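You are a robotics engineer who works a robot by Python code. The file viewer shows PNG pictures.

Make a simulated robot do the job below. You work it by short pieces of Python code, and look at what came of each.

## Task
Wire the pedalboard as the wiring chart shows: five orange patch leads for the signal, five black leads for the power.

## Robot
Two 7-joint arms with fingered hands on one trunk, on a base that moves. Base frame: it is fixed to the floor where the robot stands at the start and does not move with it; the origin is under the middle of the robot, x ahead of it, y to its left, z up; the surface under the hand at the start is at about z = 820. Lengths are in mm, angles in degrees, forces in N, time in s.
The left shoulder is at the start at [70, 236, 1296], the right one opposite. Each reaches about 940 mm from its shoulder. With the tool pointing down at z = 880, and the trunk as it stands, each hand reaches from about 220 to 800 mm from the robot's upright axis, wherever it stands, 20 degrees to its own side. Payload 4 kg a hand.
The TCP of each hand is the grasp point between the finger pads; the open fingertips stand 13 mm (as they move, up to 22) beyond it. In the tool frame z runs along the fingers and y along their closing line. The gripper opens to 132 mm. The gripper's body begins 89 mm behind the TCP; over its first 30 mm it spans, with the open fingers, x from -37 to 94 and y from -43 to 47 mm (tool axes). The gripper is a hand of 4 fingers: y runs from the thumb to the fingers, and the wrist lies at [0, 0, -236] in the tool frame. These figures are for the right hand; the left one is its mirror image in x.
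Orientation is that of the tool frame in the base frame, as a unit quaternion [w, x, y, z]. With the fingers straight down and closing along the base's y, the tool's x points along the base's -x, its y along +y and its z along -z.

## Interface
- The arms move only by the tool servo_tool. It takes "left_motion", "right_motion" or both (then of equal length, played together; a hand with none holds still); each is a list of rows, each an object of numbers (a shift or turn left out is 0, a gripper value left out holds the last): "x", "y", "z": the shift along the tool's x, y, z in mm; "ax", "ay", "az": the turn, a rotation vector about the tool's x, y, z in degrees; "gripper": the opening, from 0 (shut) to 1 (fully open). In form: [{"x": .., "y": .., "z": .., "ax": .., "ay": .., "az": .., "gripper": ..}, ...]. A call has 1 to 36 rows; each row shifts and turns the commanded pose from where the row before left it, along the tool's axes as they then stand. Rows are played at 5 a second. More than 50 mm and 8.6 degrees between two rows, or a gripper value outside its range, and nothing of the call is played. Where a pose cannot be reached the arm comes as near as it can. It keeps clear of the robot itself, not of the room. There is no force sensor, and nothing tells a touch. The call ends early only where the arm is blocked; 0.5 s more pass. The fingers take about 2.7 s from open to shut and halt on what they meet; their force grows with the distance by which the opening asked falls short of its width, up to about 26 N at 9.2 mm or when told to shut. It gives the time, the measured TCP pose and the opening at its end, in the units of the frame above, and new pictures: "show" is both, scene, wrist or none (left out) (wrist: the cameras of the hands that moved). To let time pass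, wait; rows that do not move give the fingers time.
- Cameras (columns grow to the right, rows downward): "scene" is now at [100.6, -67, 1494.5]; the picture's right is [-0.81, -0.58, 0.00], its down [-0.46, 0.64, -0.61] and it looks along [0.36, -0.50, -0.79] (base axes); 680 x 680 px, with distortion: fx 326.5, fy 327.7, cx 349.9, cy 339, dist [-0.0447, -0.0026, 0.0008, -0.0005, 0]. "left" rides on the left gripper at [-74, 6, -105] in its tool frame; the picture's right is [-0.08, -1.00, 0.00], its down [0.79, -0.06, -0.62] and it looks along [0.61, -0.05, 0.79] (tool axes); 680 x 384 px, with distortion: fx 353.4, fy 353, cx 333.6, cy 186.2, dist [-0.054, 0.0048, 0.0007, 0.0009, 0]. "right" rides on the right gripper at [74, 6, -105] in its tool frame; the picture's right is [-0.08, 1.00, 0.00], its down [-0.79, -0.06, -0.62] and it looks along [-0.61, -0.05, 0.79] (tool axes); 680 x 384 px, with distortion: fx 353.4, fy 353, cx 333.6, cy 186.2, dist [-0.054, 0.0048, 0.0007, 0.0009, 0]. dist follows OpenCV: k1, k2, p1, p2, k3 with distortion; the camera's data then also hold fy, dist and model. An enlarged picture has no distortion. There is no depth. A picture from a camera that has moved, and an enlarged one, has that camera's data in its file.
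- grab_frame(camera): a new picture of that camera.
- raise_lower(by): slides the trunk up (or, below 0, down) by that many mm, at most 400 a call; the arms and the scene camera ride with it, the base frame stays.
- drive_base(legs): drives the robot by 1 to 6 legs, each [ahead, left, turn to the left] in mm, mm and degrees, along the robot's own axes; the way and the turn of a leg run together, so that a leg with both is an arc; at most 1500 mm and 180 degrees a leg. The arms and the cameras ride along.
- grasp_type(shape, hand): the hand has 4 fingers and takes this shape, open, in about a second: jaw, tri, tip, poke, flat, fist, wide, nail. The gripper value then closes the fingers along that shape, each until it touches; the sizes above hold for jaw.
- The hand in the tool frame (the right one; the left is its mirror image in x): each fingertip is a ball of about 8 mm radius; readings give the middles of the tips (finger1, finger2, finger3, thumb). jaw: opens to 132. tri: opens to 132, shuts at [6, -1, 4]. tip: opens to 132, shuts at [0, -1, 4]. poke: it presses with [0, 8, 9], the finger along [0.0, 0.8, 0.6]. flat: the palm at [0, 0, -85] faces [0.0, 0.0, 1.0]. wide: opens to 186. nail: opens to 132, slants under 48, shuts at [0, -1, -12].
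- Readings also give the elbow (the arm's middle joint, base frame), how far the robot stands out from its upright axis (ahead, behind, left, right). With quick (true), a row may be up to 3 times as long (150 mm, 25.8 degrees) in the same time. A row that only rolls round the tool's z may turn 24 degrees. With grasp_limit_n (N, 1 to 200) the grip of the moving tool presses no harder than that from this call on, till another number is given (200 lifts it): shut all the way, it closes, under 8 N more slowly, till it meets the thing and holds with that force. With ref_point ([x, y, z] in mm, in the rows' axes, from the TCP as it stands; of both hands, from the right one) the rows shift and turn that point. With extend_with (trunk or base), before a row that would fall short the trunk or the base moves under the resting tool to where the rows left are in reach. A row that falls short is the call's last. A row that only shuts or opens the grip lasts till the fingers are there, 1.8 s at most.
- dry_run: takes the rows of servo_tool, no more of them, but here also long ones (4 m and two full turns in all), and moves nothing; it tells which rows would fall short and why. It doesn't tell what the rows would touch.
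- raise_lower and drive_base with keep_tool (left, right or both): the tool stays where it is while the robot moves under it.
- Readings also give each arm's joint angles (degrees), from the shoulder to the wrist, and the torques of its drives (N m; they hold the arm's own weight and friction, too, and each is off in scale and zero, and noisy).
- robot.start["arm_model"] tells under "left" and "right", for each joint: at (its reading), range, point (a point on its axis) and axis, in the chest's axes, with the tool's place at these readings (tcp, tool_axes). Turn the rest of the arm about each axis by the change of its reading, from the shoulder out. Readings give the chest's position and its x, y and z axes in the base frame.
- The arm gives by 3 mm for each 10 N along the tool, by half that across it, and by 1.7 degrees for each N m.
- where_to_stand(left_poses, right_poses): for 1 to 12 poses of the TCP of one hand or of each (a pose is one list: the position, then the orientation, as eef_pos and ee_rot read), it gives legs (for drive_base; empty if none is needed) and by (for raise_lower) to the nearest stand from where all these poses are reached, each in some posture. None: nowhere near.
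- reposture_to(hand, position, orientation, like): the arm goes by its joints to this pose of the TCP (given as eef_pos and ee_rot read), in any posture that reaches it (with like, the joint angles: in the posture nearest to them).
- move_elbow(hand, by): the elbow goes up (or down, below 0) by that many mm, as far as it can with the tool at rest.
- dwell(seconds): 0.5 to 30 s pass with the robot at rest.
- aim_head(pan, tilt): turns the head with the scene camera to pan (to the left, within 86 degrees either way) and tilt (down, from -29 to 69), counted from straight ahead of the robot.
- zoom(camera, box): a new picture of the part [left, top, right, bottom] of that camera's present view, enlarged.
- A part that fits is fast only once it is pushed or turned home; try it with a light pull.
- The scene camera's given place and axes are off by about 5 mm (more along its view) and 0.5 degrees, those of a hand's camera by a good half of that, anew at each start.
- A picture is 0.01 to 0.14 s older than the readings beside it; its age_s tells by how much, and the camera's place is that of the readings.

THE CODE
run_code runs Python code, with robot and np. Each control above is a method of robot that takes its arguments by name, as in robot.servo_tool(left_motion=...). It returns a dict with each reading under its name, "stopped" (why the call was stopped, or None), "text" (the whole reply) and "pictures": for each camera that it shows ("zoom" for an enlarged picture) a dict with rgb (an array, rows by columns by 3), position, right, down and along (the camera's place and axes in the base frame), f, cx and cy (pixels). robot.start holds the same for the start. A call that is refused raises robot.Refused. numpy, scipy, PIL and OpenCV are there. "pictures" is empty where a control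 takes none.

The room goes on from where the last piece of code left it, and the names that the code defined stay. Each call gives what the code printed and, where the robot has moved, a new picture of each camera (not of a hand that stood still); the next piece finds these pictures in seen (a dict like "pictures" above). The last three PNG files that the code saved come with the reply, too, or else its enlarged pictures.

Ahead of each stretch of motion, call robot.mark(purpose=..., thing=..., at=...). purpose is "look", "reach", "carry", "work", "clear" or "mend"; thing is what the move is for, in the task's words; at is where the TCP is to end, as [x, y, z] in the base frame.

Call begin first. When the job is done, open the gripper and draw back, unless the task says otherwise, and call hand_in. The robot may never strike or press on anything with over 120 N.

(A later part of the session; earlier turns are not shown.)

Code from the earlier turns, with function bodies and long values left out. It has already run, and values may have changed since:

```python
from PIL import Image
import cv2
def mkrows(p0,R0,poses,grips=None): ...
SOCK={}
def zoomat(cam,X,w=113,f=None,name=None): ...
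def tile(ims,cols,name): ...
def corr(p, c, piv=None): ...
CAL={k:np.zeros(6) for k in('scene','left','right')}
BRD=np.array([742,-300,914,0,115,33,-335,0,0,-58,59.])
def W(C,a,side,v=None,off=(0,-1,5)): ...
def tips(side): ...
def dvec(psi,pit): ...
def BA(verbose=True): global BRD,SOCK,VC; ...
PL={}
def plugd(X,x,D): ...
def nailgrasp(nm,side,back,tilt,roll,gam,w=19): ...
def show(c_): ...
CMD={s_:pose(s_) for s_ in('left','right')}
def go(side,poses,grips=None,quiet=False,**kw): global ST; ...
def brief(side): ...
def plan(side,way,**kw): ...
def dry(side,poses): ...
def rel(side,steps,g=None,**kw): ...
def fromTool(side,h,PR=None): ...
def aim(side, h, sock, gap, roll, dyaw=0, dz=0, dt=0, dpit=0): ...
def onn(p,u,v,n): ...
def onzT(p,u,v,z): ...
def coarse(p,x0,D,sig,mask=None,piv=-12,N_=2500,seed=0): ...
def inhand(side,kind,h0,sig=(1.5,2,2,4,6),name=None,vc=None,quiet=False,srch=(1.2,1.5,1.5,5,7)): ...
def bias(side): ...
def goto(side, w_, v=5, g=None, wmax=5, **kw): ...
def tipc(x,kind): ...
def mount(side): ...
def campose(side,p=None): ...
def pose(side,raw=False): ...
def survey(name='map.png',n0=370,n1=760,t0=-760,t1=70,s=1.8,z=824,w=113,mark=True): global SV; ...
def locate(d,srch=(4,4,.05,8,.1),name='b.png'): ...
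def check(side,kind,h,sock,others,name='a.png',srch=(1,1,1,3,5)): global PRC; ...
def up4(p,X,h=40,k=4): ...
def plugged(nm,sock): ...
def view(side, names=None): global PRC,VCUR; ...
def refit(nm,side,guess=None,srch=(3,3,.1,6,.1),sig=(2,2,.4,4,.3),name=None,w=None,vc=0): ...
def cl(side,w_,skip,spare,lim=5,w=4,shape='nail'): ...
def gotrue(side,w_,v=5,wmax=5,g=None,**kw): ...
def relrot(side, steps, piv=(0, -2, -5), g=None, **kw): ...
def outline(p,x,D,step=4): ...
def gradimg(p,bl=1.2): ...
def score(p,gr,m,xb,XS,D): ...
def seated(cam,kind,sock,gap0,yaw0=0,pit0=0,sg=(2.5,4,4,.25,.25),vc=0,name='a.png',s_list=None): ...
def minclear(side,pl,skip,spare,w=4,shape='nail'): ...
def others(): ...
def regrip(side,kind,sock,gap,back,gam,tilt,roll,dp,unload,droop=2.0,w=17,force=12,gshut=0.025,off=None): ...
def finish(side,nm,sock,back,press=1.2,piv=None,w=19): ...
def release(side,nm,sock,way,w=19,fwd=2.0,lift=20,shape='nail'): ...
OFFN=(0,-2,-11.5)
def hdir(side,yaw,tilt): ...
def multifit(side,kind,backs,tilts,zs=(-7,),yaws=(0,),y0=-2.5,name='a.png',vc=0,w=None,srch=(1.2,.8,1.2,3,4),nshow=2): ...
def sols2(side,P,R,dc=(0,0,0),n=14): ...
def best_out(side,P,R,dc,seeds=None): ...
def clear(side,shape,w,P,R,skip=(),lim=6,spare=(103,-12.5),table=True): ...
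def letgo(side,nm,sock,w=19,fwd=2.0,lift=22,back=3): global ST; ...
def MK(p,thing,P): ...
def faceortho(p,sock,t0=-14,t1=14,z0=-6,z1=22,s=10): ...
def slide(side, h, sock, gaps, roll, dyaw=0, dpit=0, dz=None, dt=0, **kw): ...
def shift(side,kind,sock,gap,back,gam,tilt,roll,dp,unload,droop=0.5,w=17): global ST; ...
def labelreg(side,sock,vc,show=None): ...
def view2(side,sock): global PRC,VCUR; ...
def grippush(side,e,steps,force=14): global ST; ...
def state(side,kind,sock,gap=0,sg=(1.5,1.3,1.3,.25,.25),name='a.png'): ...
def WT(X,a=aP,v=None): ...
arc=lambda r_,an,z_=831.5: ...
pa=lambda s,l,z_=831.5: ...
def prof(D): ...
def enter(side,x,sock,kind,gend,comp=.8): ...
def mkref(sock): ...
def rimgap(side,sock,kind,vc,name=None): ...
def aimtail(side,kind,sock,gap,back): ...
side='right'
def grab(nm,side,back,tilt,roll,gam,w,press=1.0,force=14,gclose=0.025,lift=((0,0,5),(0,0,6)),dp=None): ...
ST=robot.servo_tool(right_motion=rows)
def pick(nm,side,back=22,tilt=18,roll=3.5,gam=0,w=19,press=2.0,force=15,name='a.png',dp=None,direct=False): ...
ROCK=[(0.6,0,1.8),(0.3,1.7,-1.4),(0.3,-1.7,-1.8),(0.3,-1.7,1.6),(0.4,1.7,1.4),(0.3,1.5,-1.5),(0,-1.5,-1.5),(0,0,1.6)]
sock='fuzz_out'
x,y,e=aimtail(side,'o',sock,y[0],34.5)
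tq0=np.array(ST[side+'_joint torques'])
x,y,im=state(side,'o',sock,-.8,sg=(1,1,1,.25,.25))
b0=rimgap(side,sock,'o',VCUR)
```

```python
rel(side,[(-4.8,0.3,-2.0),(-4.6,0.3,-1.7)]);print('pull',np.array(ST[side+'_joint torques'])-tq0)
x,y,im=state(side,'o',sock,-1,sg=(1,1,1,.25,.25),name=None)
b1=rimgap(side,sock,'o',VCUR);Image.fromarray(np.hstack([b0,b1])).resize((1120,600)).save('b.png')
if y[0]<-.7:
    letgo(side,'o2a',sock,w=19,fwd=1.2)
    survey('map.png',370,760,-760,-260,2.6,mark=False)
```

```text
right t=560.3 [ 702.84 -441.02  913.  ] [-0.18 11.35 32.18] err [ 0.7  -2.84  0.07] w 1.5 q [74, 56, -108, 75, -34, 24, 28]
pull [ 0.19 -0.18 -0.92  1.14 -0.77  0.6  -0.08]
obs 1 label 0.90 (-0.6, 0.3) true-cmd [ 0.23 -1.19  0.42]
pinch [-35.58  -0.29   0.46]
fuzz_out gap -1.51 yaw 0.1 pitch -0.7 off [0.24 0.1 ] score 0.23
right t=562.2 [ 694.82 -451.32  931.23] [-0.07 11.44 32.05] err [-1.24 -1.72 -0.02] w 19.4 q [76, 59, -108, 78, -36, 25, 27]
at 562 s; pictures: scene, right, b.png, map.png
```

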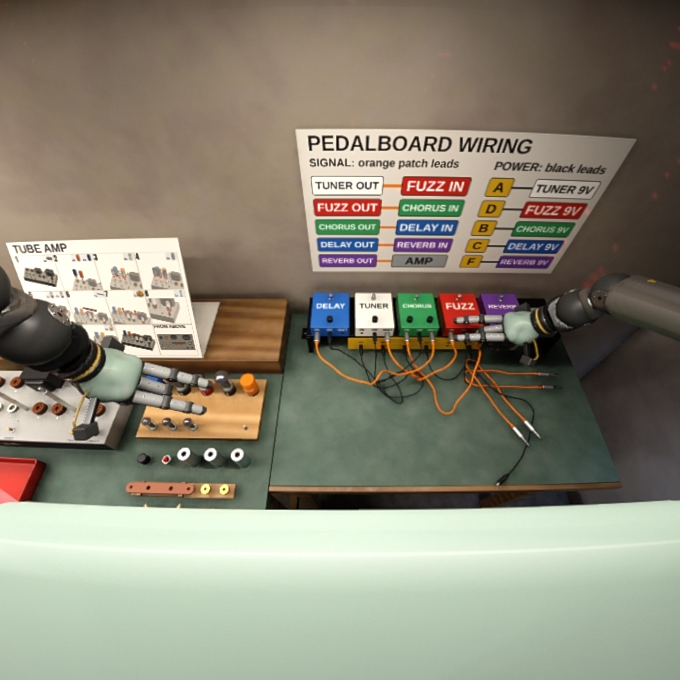

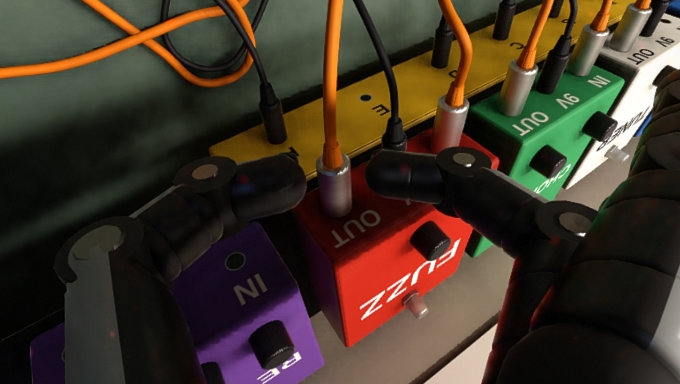

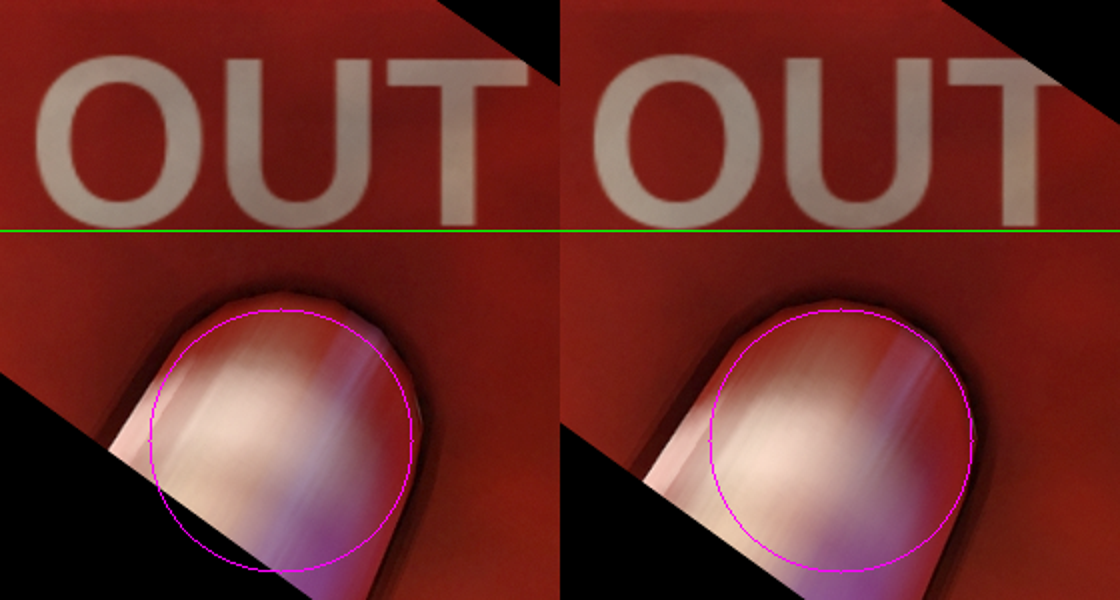

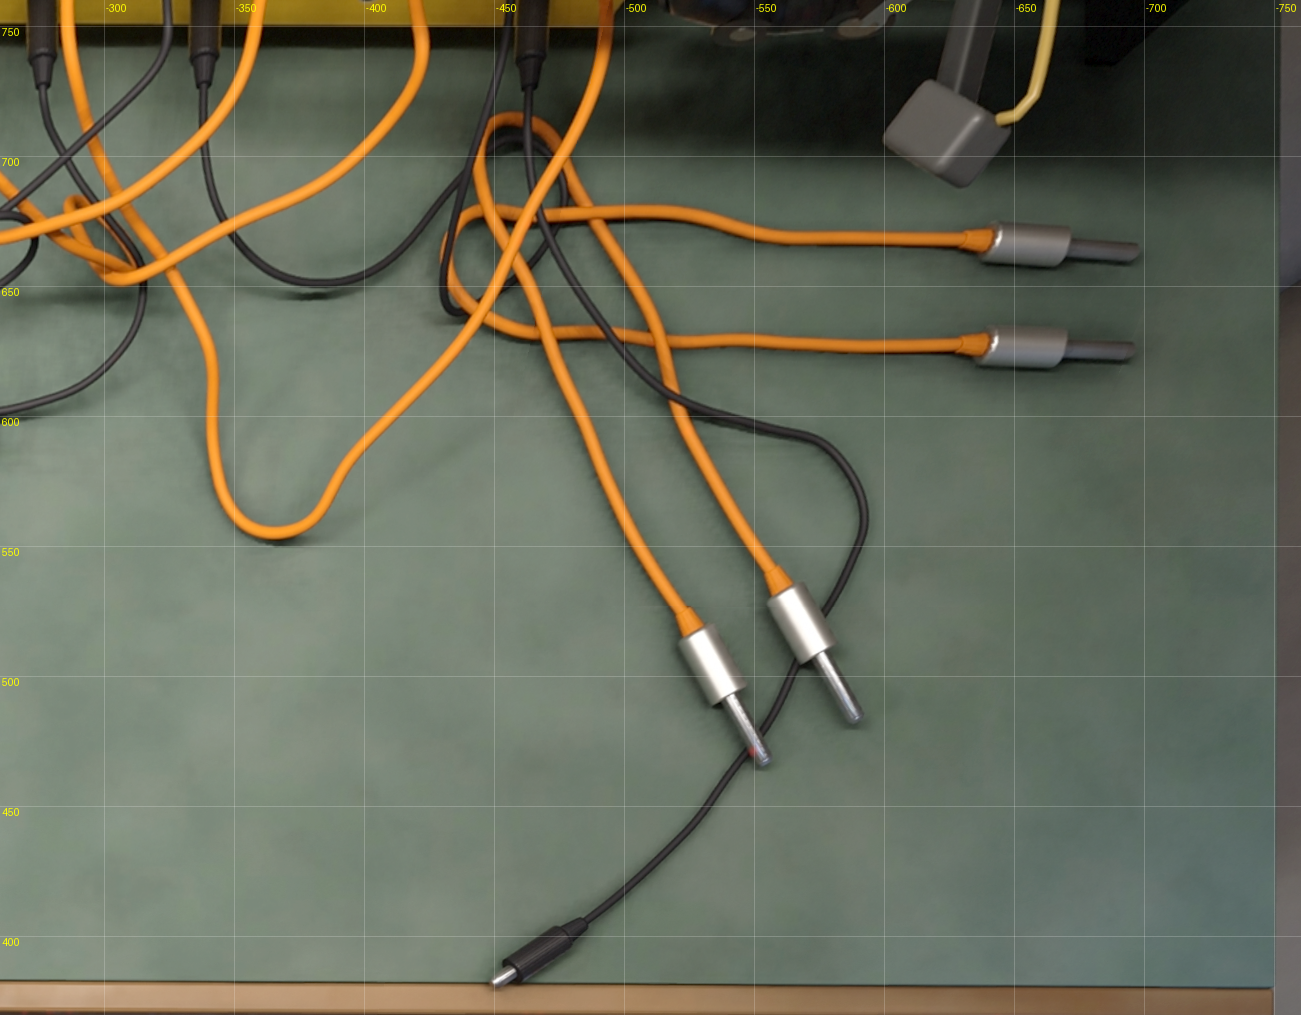

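```python
view2(side,sock);b2=rimgap(side,sock,'o',VCUR);Image.fromarray(np.hstack([b0,b1,b2])).resize((1512,540)).save('b.png')
def sceneface(socks,name='a.png',w=40):
    ims=[]
    for s in socks:
        p=corr(zoomat('scene',SOCK[s]+[0,0,5],w),CAL['scene']+VC[('scene',2)])
        im=faceortho(p,s,z0=-8);im=(255*(im/max(1,im.max()))**.8).astype(np.uint8).copy();cv2.putText(im,s,(4,14),0,.5,(0,255,255),1);ims.append(im)
    tile(ims,5,name)
sceneface(['delay_in','tuner_out','chorus_in','chorus_out','fuzz_in','fuzz_out','delay_9v','tuner_9v','chorus_9v','fuzz_9v'])
```

```text
obs 2 label 0.91 (0.0, -0.1) true-cmd [-0.95 -1.06  0.21]
at 562 s; pictures: b.png, a.png
```

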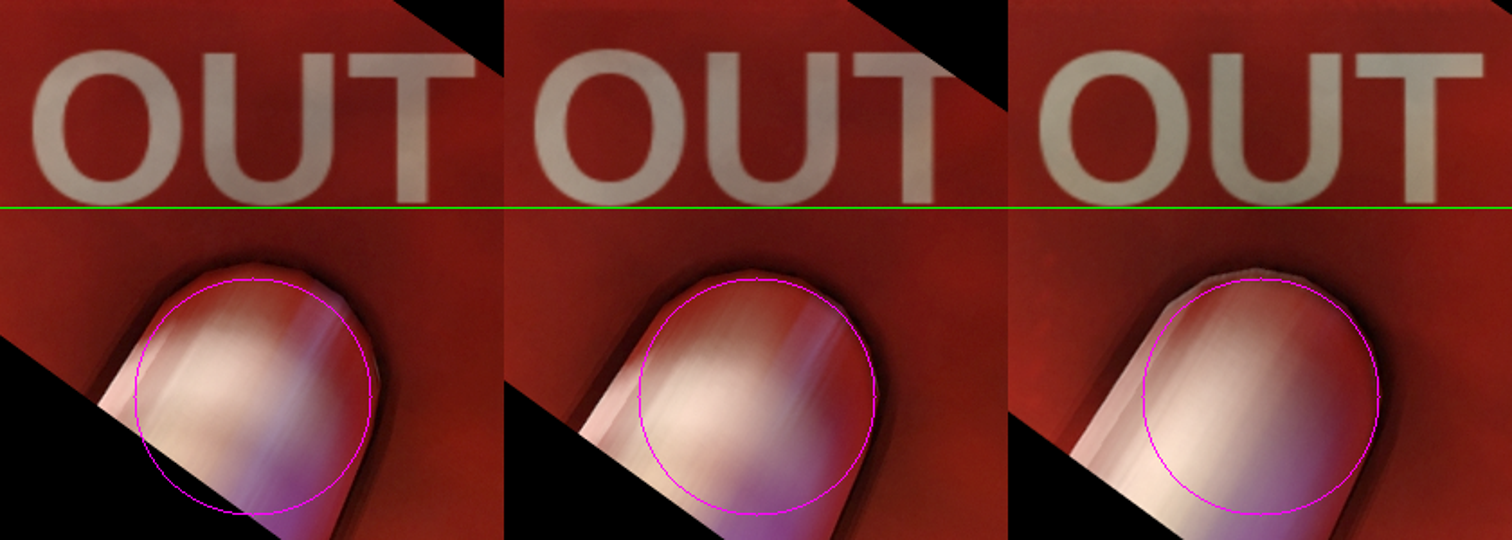

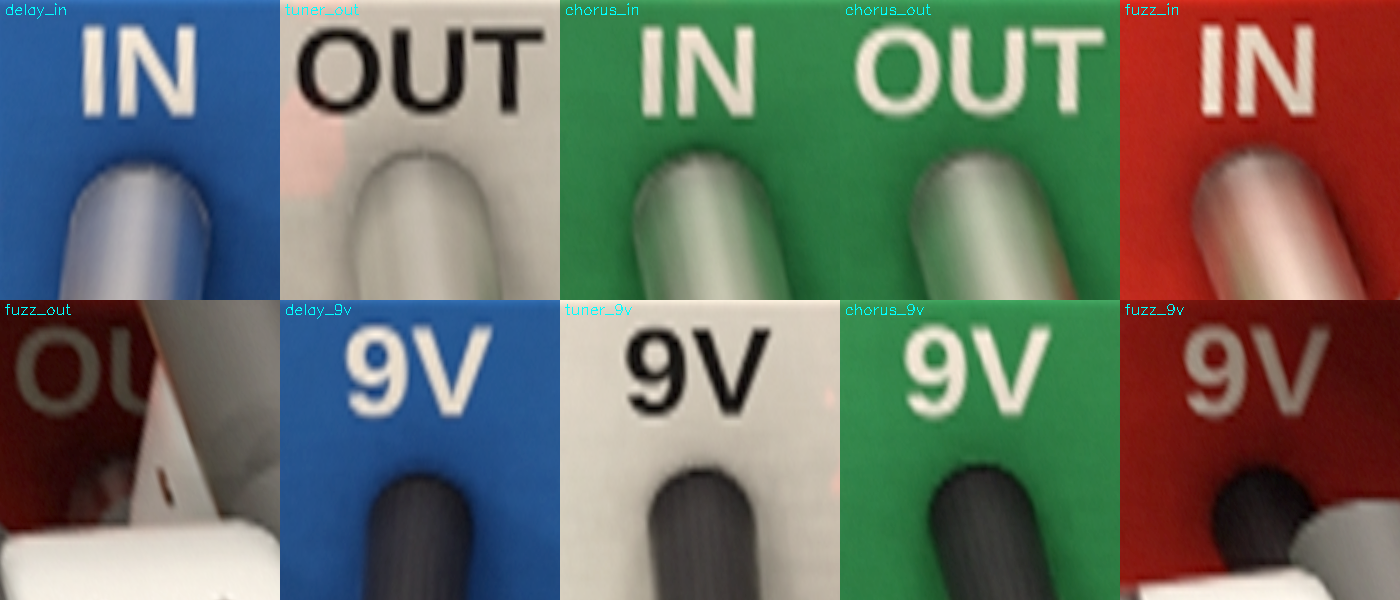

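```python
locate({'o5a':None,'o5b':None})
for back in (10,13,17,22):
  for gam in (-35,-28,-20,20):
    for roll in (5,8):
      C,a,P,R=nailgrasp('o5b',side,back,15,roll,gam,24)
      c_=clear(side,'nail',24,P,R,skip=('o5b',),lim=6);print(back,gam,roll,{k:v for k,v in c_.items() if 'mat' not in k})
```

```text
o5a [ 507.82 -573.25  827.15 -149.95    0.02] (105, 0.41) 0.77
o5b [ 492.06 -539.48  826.83 -149.5    -0.03] (104, 1.01) 0.74
10 -35 5 {'fdist/o5a': 0.6, 'fmid/o5a': 1.4, 'ftip/o5a': 5.9}
10 -35 8 {'fdist/o5a': 2.5, 'fmid/o5a': 3.5}
10 -28 5 {'fdist/o5a': -1.9, 'fmid/o5a': -1.6, 'ftip/o5a': 4.6}
10 -28 8 {'fdist/o5a': 0.7, 'fmid/o5a': 1.2, 'ftip/o5a': 5.3}
10 -20 5 {'fdist/o5a': -2.9, 'fmid/o5a': -2.5, 'ftip/o5a': 3.4}
10 -20 8 {'fdist/o5a': -0.3, 'fmid/o5a': 0.6, 'ftip/o5a': 4.2}
10 20 5 {'fmid/o5a': -2.6, 'fdist/o5a': -2.5, 'ftip/o5a': 3.4}
10 20 8 {'fdist/o5a': 0.1, 'fmid/o5a': 0.6, 'ftip/o5a': 4.2}
13 -35 5 {'fdist/o5a': -0.7, 'fmid/o5a': -0.7, 'ftip/o5a': 5.9}
13 -35 8 {'fdist/o5a': 1.8, 'fmid/o5a': 1.9}
13 -28 5 {'fmid/o5a': -2.6, 'fdist/o5a': -2.3, 'ftip/o5a': 4.6}
13 -28 8 {'fdist/o5a': 0.6, 'fmid/o5a': 0.6, 'ftip/o5a': 5.3}
13 -20 5 {'fdist/o5a': -2.9, 'fmid/o5a': -2.5, 'ftip/o5a': 3.4}
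13 -20 8 {'fdist/o5a': -0.3, 'fmid/o5a': 0.6, 'ftip/o5a': 4.2}
13 20 5 {'fdist/o5a': -2.2, 'fmid/o5a': -1.5, 'ftip/o5a': 3.4}
13 20 8 {'fdist/o5a': 0.2, 'fmid/o5a': 1.3, 'ftip/o5a': 4.2}
17 -35 5 {'fmid/o5a': -2.3, 'fdist/o5a': -1.3, 'ftip/o5a': 5.9}
17 -35 8 {'fmid/o5a': 0.8, 'fdist/o5a': 1.4}
17 -28 5 {'fmid/o5a': -2.7, 'fdist/o5a': -2.3, 'ftip/o5a': 4.6}
17 -28 8 {'fmid/o5a': 0.5, 'fdist/o5a': 0.6, 'ftip/o5a': 5.4}
17 -20 5 {'fdist/o5a': -2.8, 'fmid/o5a': -2.5, 'ftip/o5a': 3.4}
17 -20 8 {'fdist/o5a': -0.2, 'fmid/o5a': 0.6, 'ftip/o5a': 4.2}
17 20 5 {'fdist/o5a': -1.0, 'fmid/o5a': 0.8, 'ftip/o5a': 3.5}
17 20 8 {'fdist/o5a': 1.0, 'fmid/o5a': 3.2, 'ftip/o5a': 4.3}
22 -35 5 {'fmid/o5a': -2.4, 'fdist/o5a': -1.3, 'ftip/o5a': 6.0}
22 -35 8 {'fmid/o5a': 0.8, 'fdist/o5a': 1.5}
22 -28 5 {'fmid/o5a': -2.7, 'fdist/o5a': -2.3, 'ftip/o5a': 4.6}
22 -28 8 {'fmid/o5a': 0.5, 'fdist/o5a': 0.6, 'ftip/o5a': 5.4}
22 -20 5 {'fdist/o5a': -2.8, 'fmid/o5a': -2.5, 'ftip/o5a': 3.5}
22 -20 8 {'fdist/o5a': -0.2, 'fmid/o5a': 0.6, 'ftip/o5a': 4.3}
22 20 5 {'fdist/o5a': 1.2, 'fmid/o5a': 1.6, 'ftip/o5a': 4.3}
22 20 8 {'fdist/o5a': 3.7, 'fmid/o5a': 4.5, 'ftip/o5a': 5.1}
at 562 s; pictures: b.png
```

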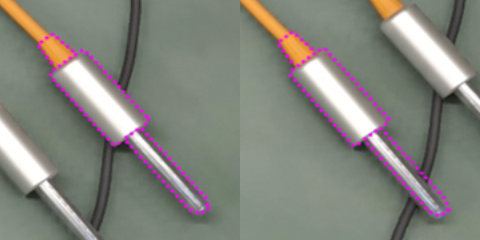

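```python
C,a,P,R=nailgrasp('o5b',side,15,15,8.5,-22,23);a=(a[0]+360,a[1],a[2]);C=C+[-1,0,0]
way=[([665,-458,958],12,11,28,18),([570,-505,935],95,13,12,30),W(C+[6,2,52],(a[0]-14,a[1],a[2]),side,25,OFFN),W(C+[0,0,36],a,side,12,OFFN)]
pl=plan(side,way,psi0=0,wmax=7.8);print(len(pl),minclear(side,pl,(),(103,-12.5),w=22));d=dry(side,pl+plan(side,[W(C,a,side,12,OFFN)],start=pl[-1],psi0=a[0]));print(d)
if 'every row' in str(d):
    MK('reach','plug of a free orange lead (for REVERB IN)',P);go(side,pl,[None,None]+[23/132]*(len(pl)-2))
    x1,im=refit('o5b',side,name='a.png');x2,_=refit('o5a',side,name='b.png')
```

```text
27 [22.6, 30, 30, 30, 30, 30, 30, 30, 30, 30, 30, 30, 30, 30, 30, 30, 30, 30, 30, 30, 30, 30, 30, 30, 30, 30, 27.6]
every row is in reach
right t=568.0 [ 501.3  -535.83  857.12] [-171.43   15.12    8.22] err [-0.28  0.06 -0.18] w 21.6 q [81, 53, -125, 93, -65, -6, -146]
o5b [ 490.47 -540.02  827.4  -151.01    0.54] moved [-1.59 -0.54  0.56 -1.51  0.57] (257, 0.1) 0.78
o5a [ 504.08 -574.06  828.39 -150.62   -0.17] moved [-3.74 -0.8   1.24 -0.67 -0.19] (242, 0.47) 0.69
at 568 s; pictures: scene, right, a.png, b.png
```

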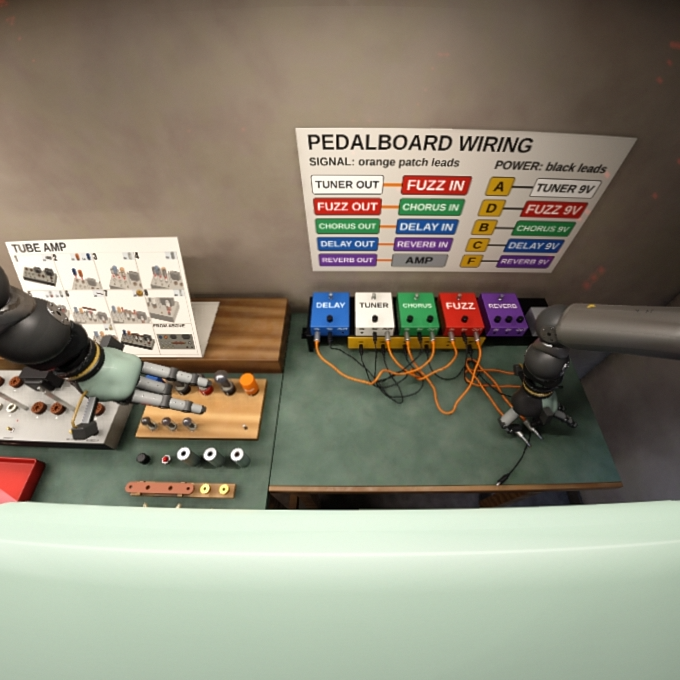

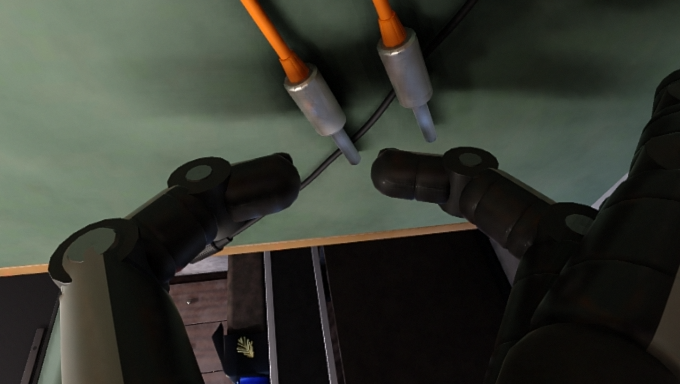

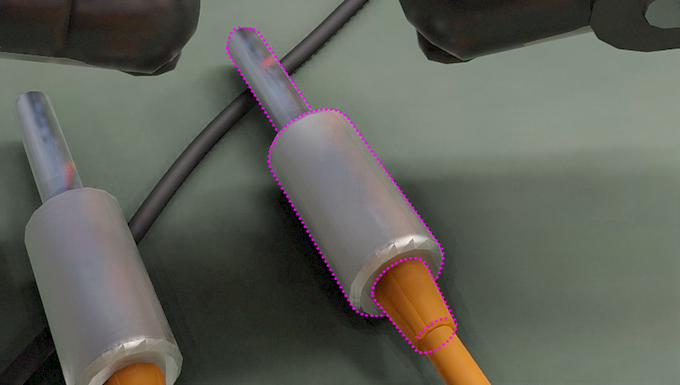

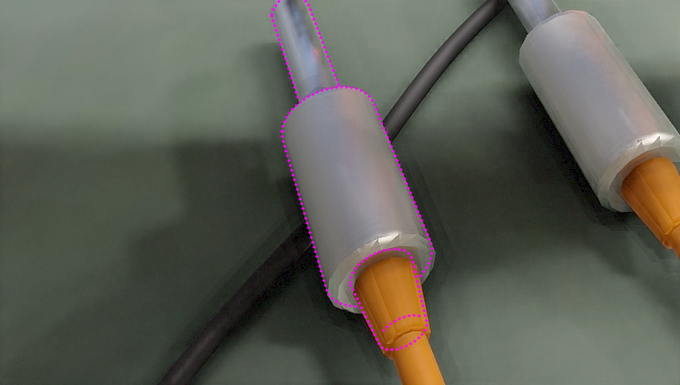

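```python
PL['o5b']=x1.copy();PL['o5b'][2]=827;PL['o5a']=x2.copy();PL['o5a'][2]=830.0
C,a,P,R=nailgrasp('o5b',side,14,15,8.5,-20,23);yl=-dvec(a[0]+90,0)
def need(lat,roll):
    C_,a_,P_,R_=nailgrasp('o5b',side,14,15,roll,-20,23)
    for dz in np.arange(0,10,.25):
        c_=clear(side,'nail',23,P_+lat*yl+[0,0,dz],R_,skip=('o5b',),lim=3,table=False)
        if min(c_.values(),default=3)>0.4:return dz,C_[2]+dz
for lat in (2,5,8,11,14,17,20): print(lat,[need(lat,r_) for r_ in (8.5,6.5,4.5)])
```

```text
2 [(np.float64(2.5), np.float64(834.4905597199453)), (np.float64(4.75), np.float64(836.0470555667422)), (np.float64(6.75), np.float64(837.3520929857233))]
5 [(np.float64(2.25), np.float64(834.2405597199453)), (np.float64(4.5), np.float64(835.7970555667422)), (np.float64(6.5), np.float64(837.1020929857233))]
8 [(np.float64(1.5), np.float64(833.4905597199453)), (np.float64(3.75), np.float64(835.0470555667422)), (np.float64(6.0), np.float64(836.6020929857233))]
11 [(np.float64(0.25), np.float64(832.2405597199453)), (np.float64(2.5), np.float64(833.7970555667422)), (np.float64(4.75), np.float64(835.3520929857233))]
14 [(np.float64(0.0), np.float64(831.9905597199453)), (np.float64(0.5), np.float64(831.7970555667422)), (np.float64(3.0), np.float64(833.6020929857233))]
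17 [(np.float64(0.0), np.float64(831.9905597199453)), (np.float64(0.0), np.float64(831.2970555667422)), (np.float64(0.0), np.float64(830.6020929857233))]
20 [(np.float64(0.0), np.float64(831.9905597199453)), (np.float64(0.0), np.float64(831.2970555667422)), (np.float64(0.0), np.float64(830.6020929857233))]
at 568 s; pictures: none, as the robot has not moved
```

```python
dp=np.array([0.,0.4,0.5]);Cz=lambda lat,z_:np.r_[(C+lat*yl)[:2],z_]-dp
way=[W(Cz(0,845),(a[0],15,8.5),side,10,OFFN),W(Cz(1,835),(a[0],15,8.5),side,5,OFFN),W(Cz(7,834),(a[0],15,8.3),side,4,OFFN),W(Cz(13,832.8),(a[0],15,7.2),side,4,OFFN),W(Cz(19,832),(a[0],15,5),side,4,OFFN)]
pl=plan(side,way,psi0=a[0]);go(side,pl,[23/132]*len(pl))
g_=PL['o5b'][:2]+14*yl[:2]
x1,im=refit('o5b',side,guess=(g_[0],g_[1],-155),srch=(3,3,.1,8,.1),name='a.png')
```

```text
right t=570.4 [ 497.05 -517.95  822.41] [-171.28   14.99    5.09] err [-0.22  0.31  1.8 ] w 22.6 q [76, 50, -124, 89, -60, -5, -149]
o5b [ 487.56 -527.66  827.59 -157.93    0.63] moved [-0.73 -1.47  0.59 -2.93  0.63] (213, 0.4) 0.70
at 570 s; pictures: scene, right, a.png
```

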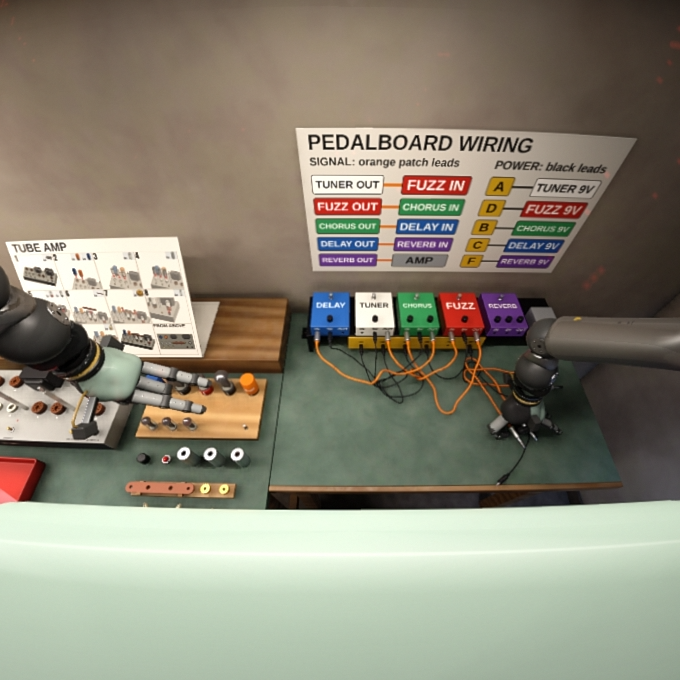

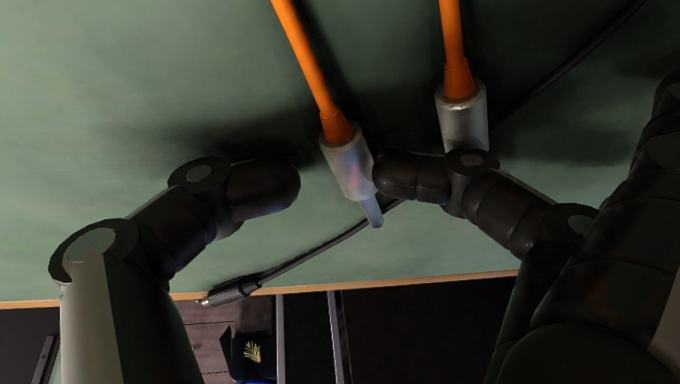

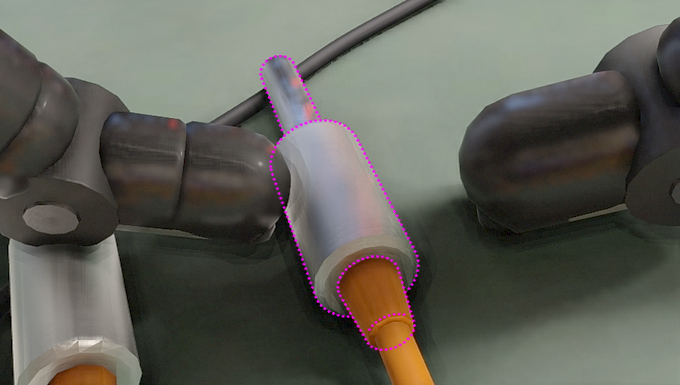

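```python
PL['o5b']=x1.copy();PL['o5b'][:3]+=3.5*yl;PL['o5b'][2]=827
C,a,P,R=nailgrasp('o5b',side,15.5,15,5,-13,23);print(show(clear(side,'nail',23,P,R,skip=('o5b',),lim=6)))
h=pick('o5b',side,back=15.5,tilt=15,roll=5,gam=-13,w=23,press=1.6,force=15,dp=np.array([0,0.4,0.9]),direct=True)
```

```text
{'fmid/o5a': -0.8, 'fdist/o5a': 0.8, 'ftip/mat': 4.4}
right t=571.3 [ 498.17 -522.41  821.76] [-171.45   14.78    5.82] err [-0.74 -0.24  4.38] w 23.5 q [76, 50, -124, 88, -60, -5, -149]
right t=573.2 [ 497.93 -522.32  821.63] [-171.47   14.76    5.86] err [-0.97 -0.15  4.25] w 13.1 q [76, 50, -124, 88, -60, -5, -149]
right t=575.4 [ 498.9  -522.19  833.78] [-171.27   14.86    4.84] err [-0.01 -0.02 -0.6 ] w 9.4 q [77, 52, -124, 90, -61, -5, -149]
0.221 back 19.1 axis at pinch [-0.92 -8.46] yaw/tilt -2.6 22.3
0.213 back 18.5 axis at pinch [-2.51 -6.73] yaw/tilt 6.4 21.3
0.211 back 17.0 axis at pinch [-1.95 -8.94] yaw/tilt 5.9 22.8
0.204 back 12.6 axis at pinch [-0.18 -6.23] yaw/tilt -6.4 10.9
0.189 back 13.6 axis at pinch [-1.56 -6.12] yaw/tilt 5.7 17.3
in hand [-15.86  -1.76  -2.78] yaw/tilt -3.4 23.6 world [ 484.1  -522.11  840.36 -173.94   -8.96] (193, 0.69) score 0.20
at 575 s; pictures: scene, right, a.png
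```

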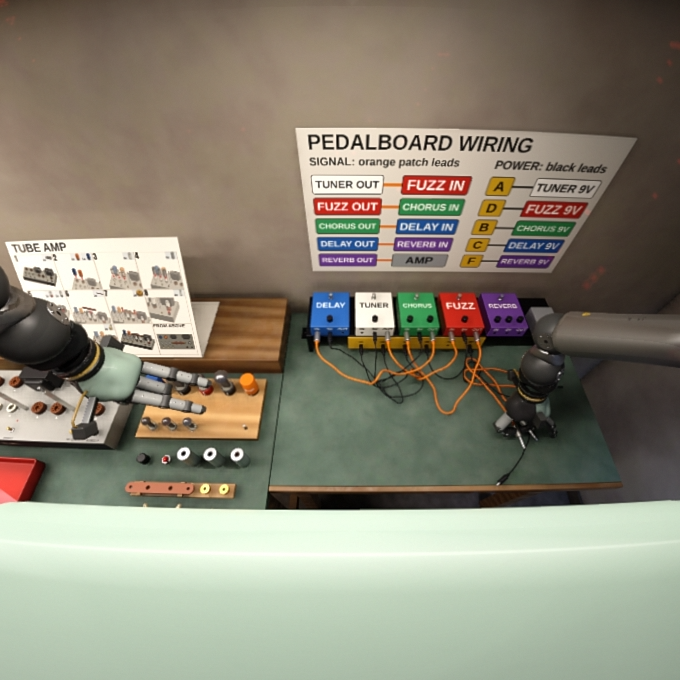

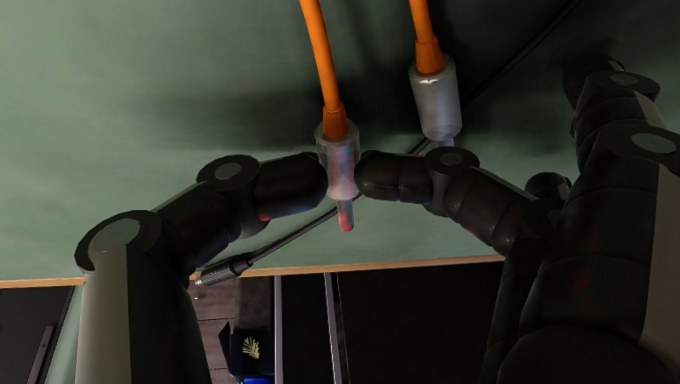

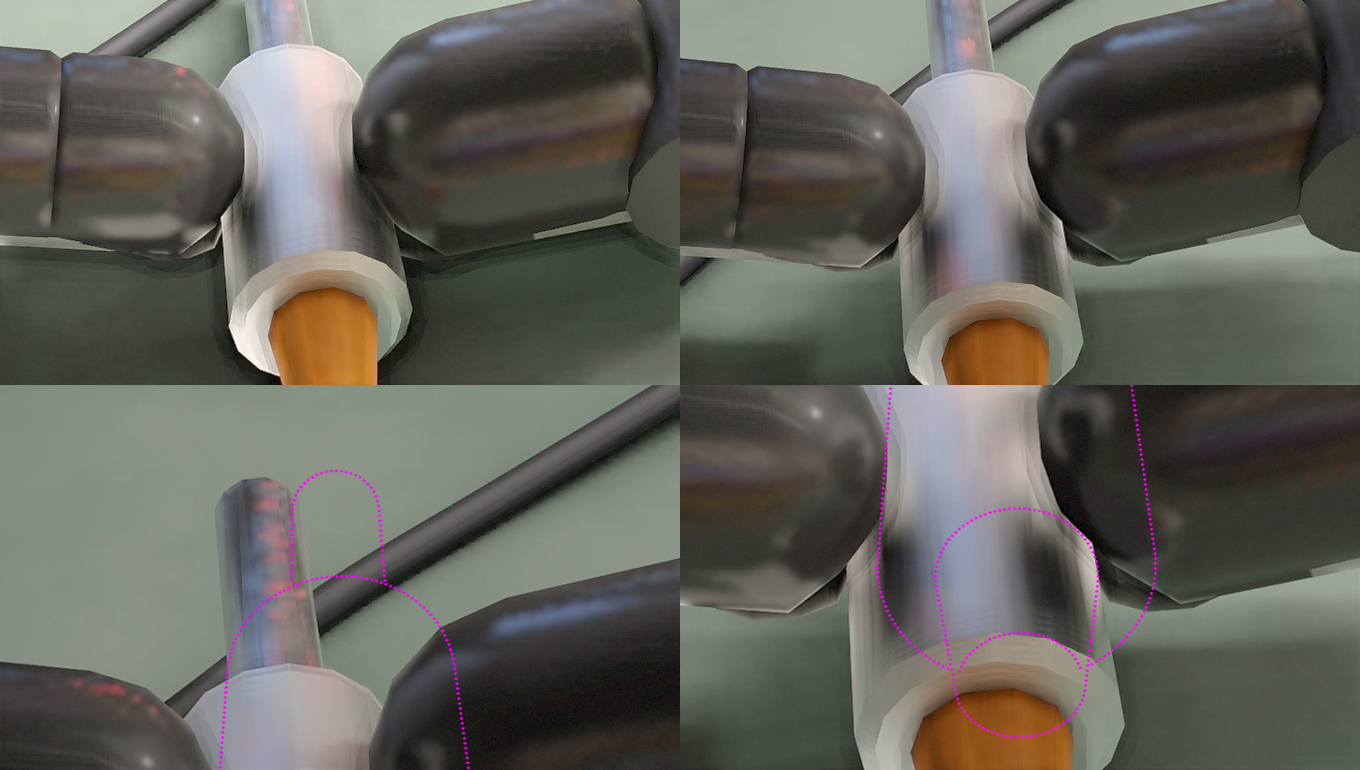

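```python
h=multifit(side,'o',(11,14),(8,13),(-4,-1.5),(1,),y0=0,name=None,srch=(1.2,1,1.2,3,4))
h,x,im=inhand(side,'o',h,sig=(1.5,1,1.5,3,4),srch=(.5,.3,.5,1,2),name='a.png');print(tips(side))
```

```text
0.481 back 13.4 axis at pinch [ 1.72 -2.33] yaw/tilt 0.9 12.7
0.478 back 14.6 axis at pinch [ 1.71 -0.75] yaw/tilt 1.0 12.0
0.472 back 13.6 axis at pinch [ 1.82 -2.12] yaw/tilt 0.8 12.4
0.469 back 13.1 axis at pinch [ 1.79 -2.34] yaw/tilt 0.8 12.6
0.464 back 14.0 axis at pinch [ 1.69 -1.56] yaw/tilt 0.9 12.8
in hand [-12.99   1.96   0.56] yaw/tilt 0.9 12.8 world [ 486.6  -525.81  836.73 -170.57    2.17] (473, 0.54) score 0.66
[[ 532.02 -600.2   833.3 ]
 [ 504.34 -534.54  845.79]
 [ 488.58 -604.75  843.81]
 [ 500.76 -508.3   845.61]]
at 575 s; pictures: a.png
```

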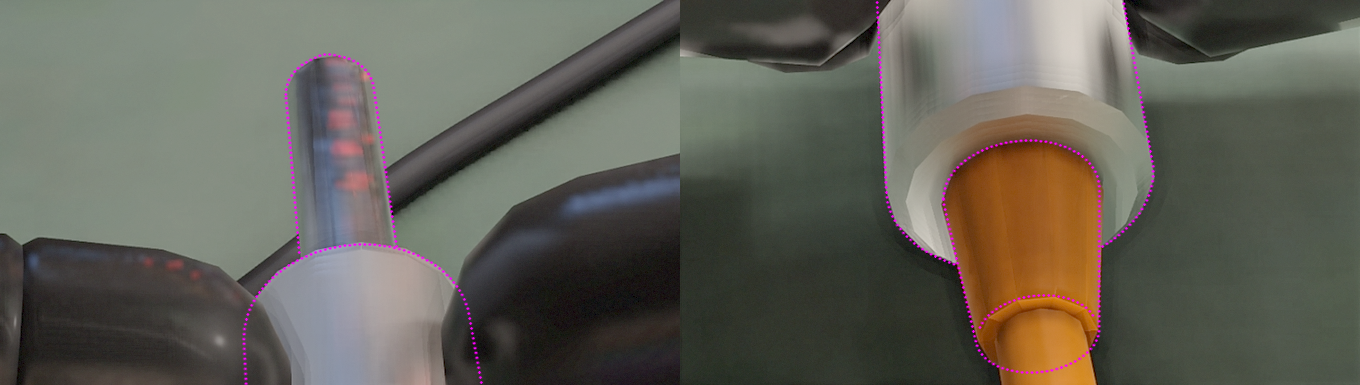

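```python
P0,R0=CMD[side];P2=P0+22*yl+[0,0,-9.5]
MK('mend','plug of the orange lead for REVERB IN',P2)
rows=mkrows(P0,R0,[(P0+7*yl-[0,0,1],R0),(P0+17*yl-[0,0,5],R0),(P2,R0)])+[dict(gripper=22/132)]
ST=robot.servo_tool(right_motion=rows);CMD[side]=(P2,R0);brief(side)
g_=x[:2]+22*yl[:2]
x1,im=refit('o5b',side,guess=(g_[0],g_[1],-172),srch=(2,2,.1,6,.1),name='a.png')
```

```text
right t=577.2 [ 494.19 -501.37  825.58] [-171.17   15.03    4.84] err [-1.28 -0.93  0.69] w 21.8 q [76, 50, -123, 91, -61, -6, -146]
o5b [ 481.88 -505.    827.4  -170.25    0.65] moved [-1.28 -0.92  0.4   1.75  0.65] (232, 0.47) 0.78
at 577 s; pictures: scene, right, a.png
```

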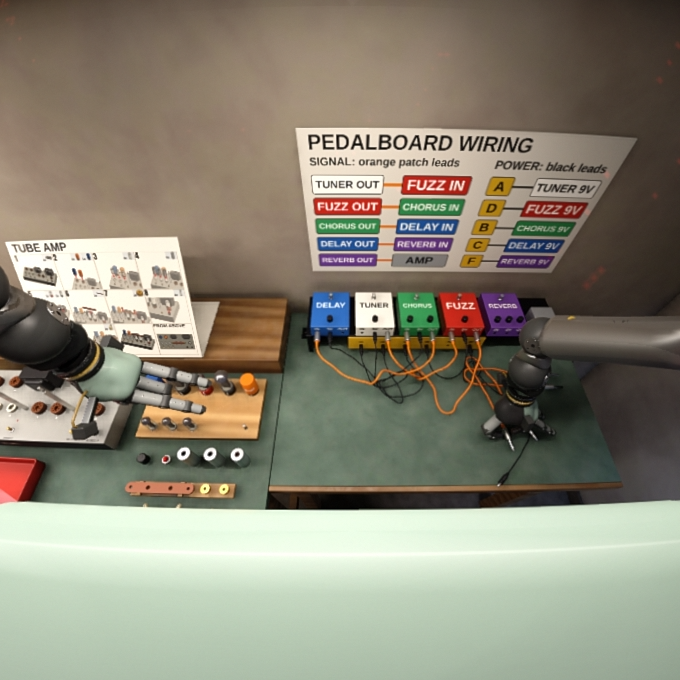

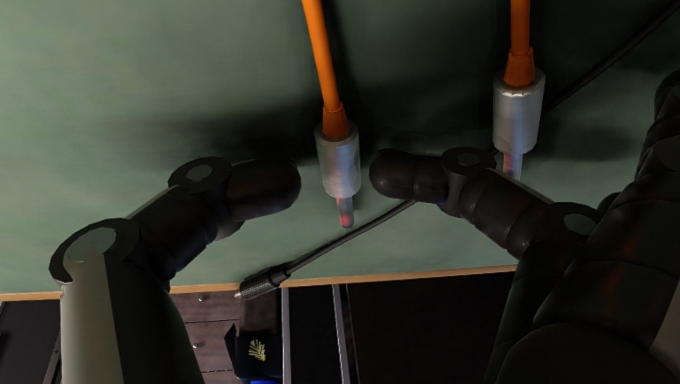

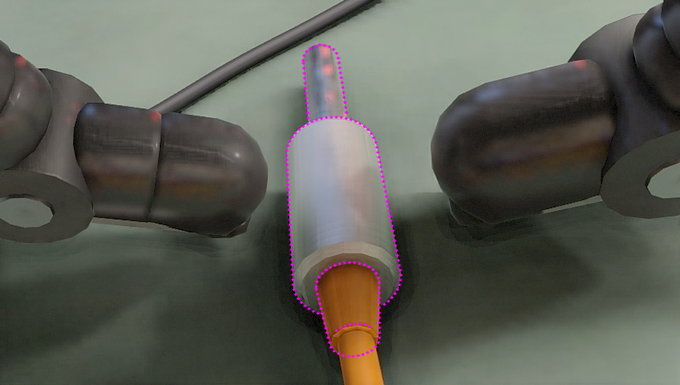

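```python
PL['o5b']=x1.copy();PL['o5b'][2]=827.2
x2,_=refit('o5a',side,srch=(4,4,1,6,2),sig=(2,2,1.5,4,2));PL['o5a']=x2
C,a,P,R=nailgrasp('o5b',side,17.5,15,4.2,-1,22);print(show(clear(side,'nail',22,P,R,skip=('o5b',),lim=6)),show(clear(side,'nail',9,P,R,skip=('o5b',),lim=6,spare=(92,-5))))
h=pick('o5b',side,back=17.5,tilt=15,roll=4.2,gam=-1,w=22,press=1.6,force=15,dp=np.array([-0.7,-0.4,0.7]),direct=True)
```

```text
o5a [ 503.56 -563.78  827.38 -156.26    1.57] moved [-0.52 10.27 -2.62 -5.65  1.74] (249, 0.32) 0.65
{'ftip/mat': 3.8, 'rear/mat': 5.4} {'rear/mat': -2.7, 'ftip/mat': 3.3}
right t=578.0 [ 495.19 -503.74  819.39] [-171.13   14.93    3.74] err [-2.12  1.13  1.97] w 22.4 q [75, 50, -123, 89, -60, -4, -148]
right t=579.5 [ 496.34 -503.44  818.68] [-171.33   14.81    3.99] err [-0.98  1.42  1.25] w 10.1 q [75, 50, -123, 89, -60, -5, -148]
right t=581.9 [ 497.47 -505.68  833.69] [-171.29   14.87    4.03] err [ 0.16 -0.82 -0.74] w 7.6 q [77, 51, -123, 91, -62, -5, -148]
0.581 back 16.1 axis at pinch [-1.55 -6.85] yaw/tilt 0.2 13.7
0.575 back 16.3 axis at pinch [-1.56 -6.58] yaw/tilt 0.2 13.6
0.574 back 16.9 axis at pinch [-1.62 -5.83] yaw/tilt 0.3 13.3
0.573 back 16.7 axis at pinch [-1.57 -6.02] yaw/tilt 0.2 13.4
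in hand [-15.84  -1.31  -2.82] yaw/tilt 0.3 13.7 world [ 482.78 -506.13  840.37 -171.04    1.22] (447, 0.56) score 0.59
at 582 s; pictures: scene, right, a.png
```

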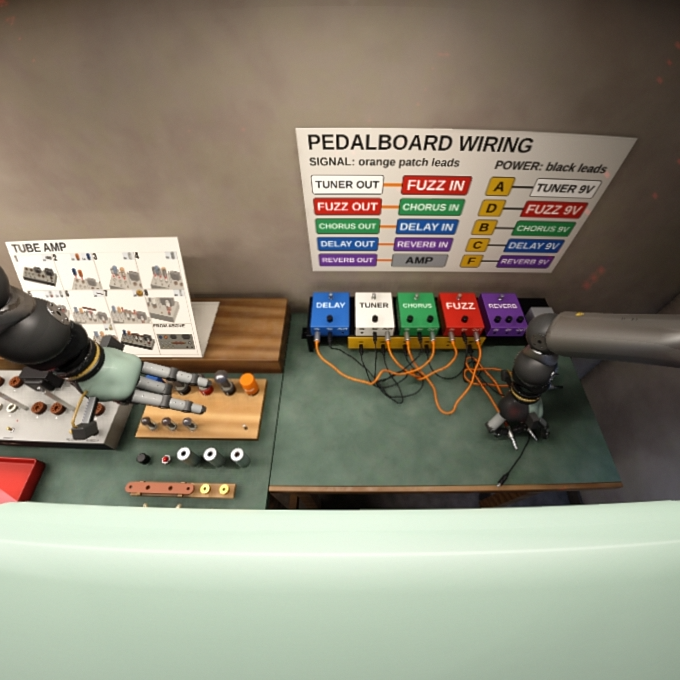

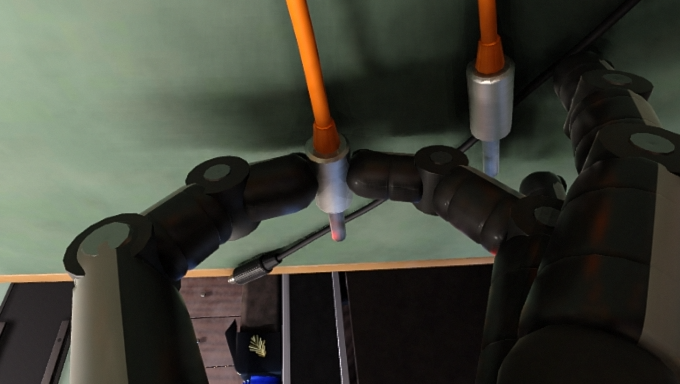

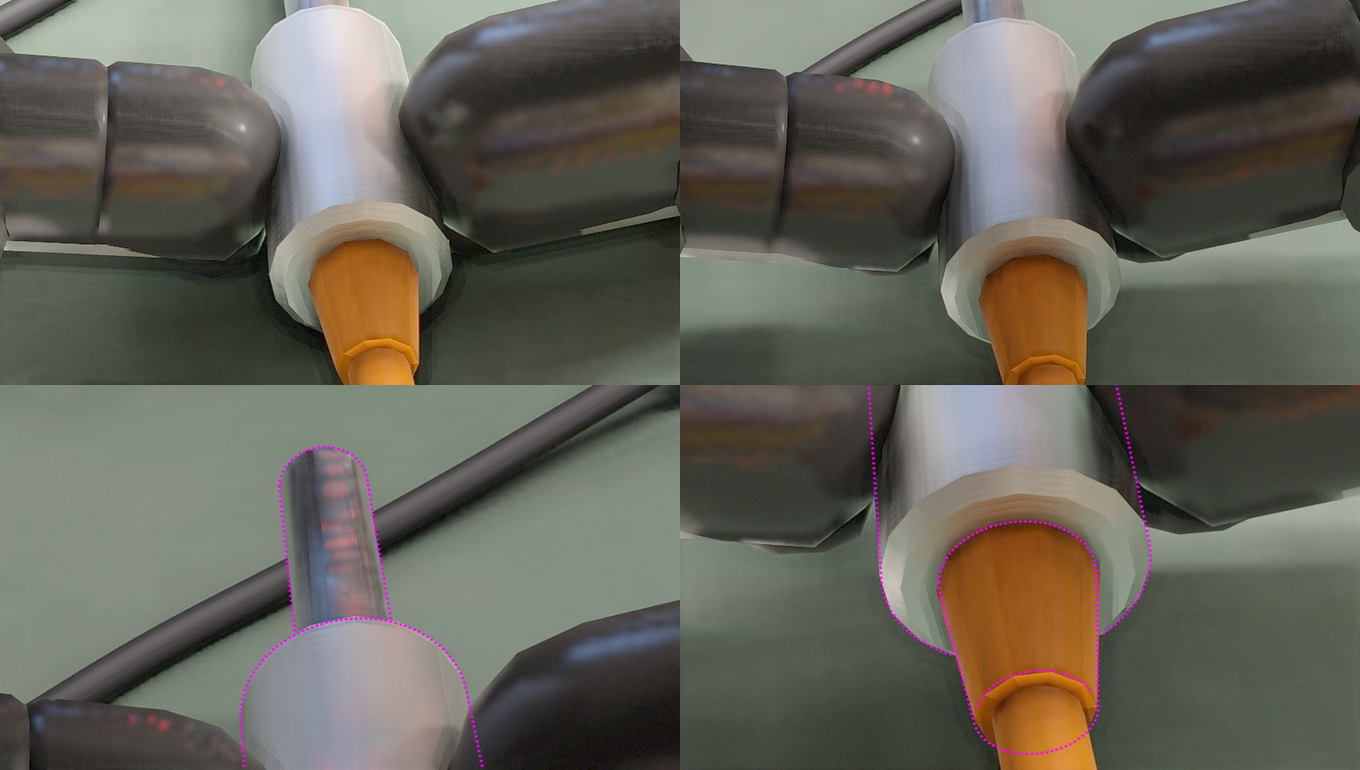

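```python
sock='reverb_in';h_=(h[0],hdir(side,.3,10))
w_=aim(side,h_,sock,41,32);print(w_,cl(side,aim(side,h_,sock,8,32),('o5b',),(92,-5),lim=10,w=8))
way=[([510,-505,872],181,15,4,14),([558,-505,922],110,13,9,25),([615,-500,936],35,11,22,25),(w_[0]+[-22,0,5],w_[1]+4,w_[2],30,18),(w_[0]-[.2,-1.5,0],*w_[1:],8)]
pl=plan(side,way,psi0=189,wmax=7.8);print(len(pl),minclear(side,pl,('o5b',),(92,-5),w=8));d=dry(side,pl[:36]);print(d)
if 'every row' in str(d):
    MK('carry','orange lead to REVERB IN',aim(side,h_,sock,10,32)[0]);go(side,pl)
    h=multifit(side,'o',(15,18),(2,7,12),(-6.5,),(0,),name=None)
    h,x=check(side,'o',h,sock,others())
```

```text
(array([ 679.31, -492.41,  917.12]), np.float64(-0.6993831454638089), np.float64(9.812538123820993), 32) {}
30 [18.8, 30, 30, 30, 30, 30, 30, 30, 30, 30, 30, 30, 30, 30, 30, 30, 30, 30, 30, 30, 30, 30, 30, 30, 30, 30, 30, 30, 30, 30]
every row is in reach
right t=588.4 [ 678.83 -492.35  914.52] [-0.69  9.97 32.31] err [-0.28 -1.43 -2.6 ] w 6.0 q [59, 61, -82, 70, -51, 23, 12]
0.611 back 16.6 axis at pinch [-1.88 -5.35] yaw/tilt 0.3 14.9
0.596 back 15.7 axis at pinch [-1.88 -5.94] yaw/tilt 0.3 14.5
0.596 back 16.2 axis at pinch [-1.95 -5.75] yaw/tilt 0.1 15.3
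0.565 back 16.6 axis at pinch [-1.88 -5.21] yaw/tilt 0.0 13.5
0.492 back 15.7 axis at pinch [-1.93 -6.15] yaw/tilt -0.0 12.8
h [-15.71  -1.71  -1.56] yaw/tilt 0.4 14.5 | tip [-11.98   1.74  -4.99] front [-41.3    0.54  -3.17] yaw,pitch 2.3 -3.6 obs 4 true-cmd [-0.17 -1.23 -1.91]
at 588 s; pictures: scene, right, a.png
```

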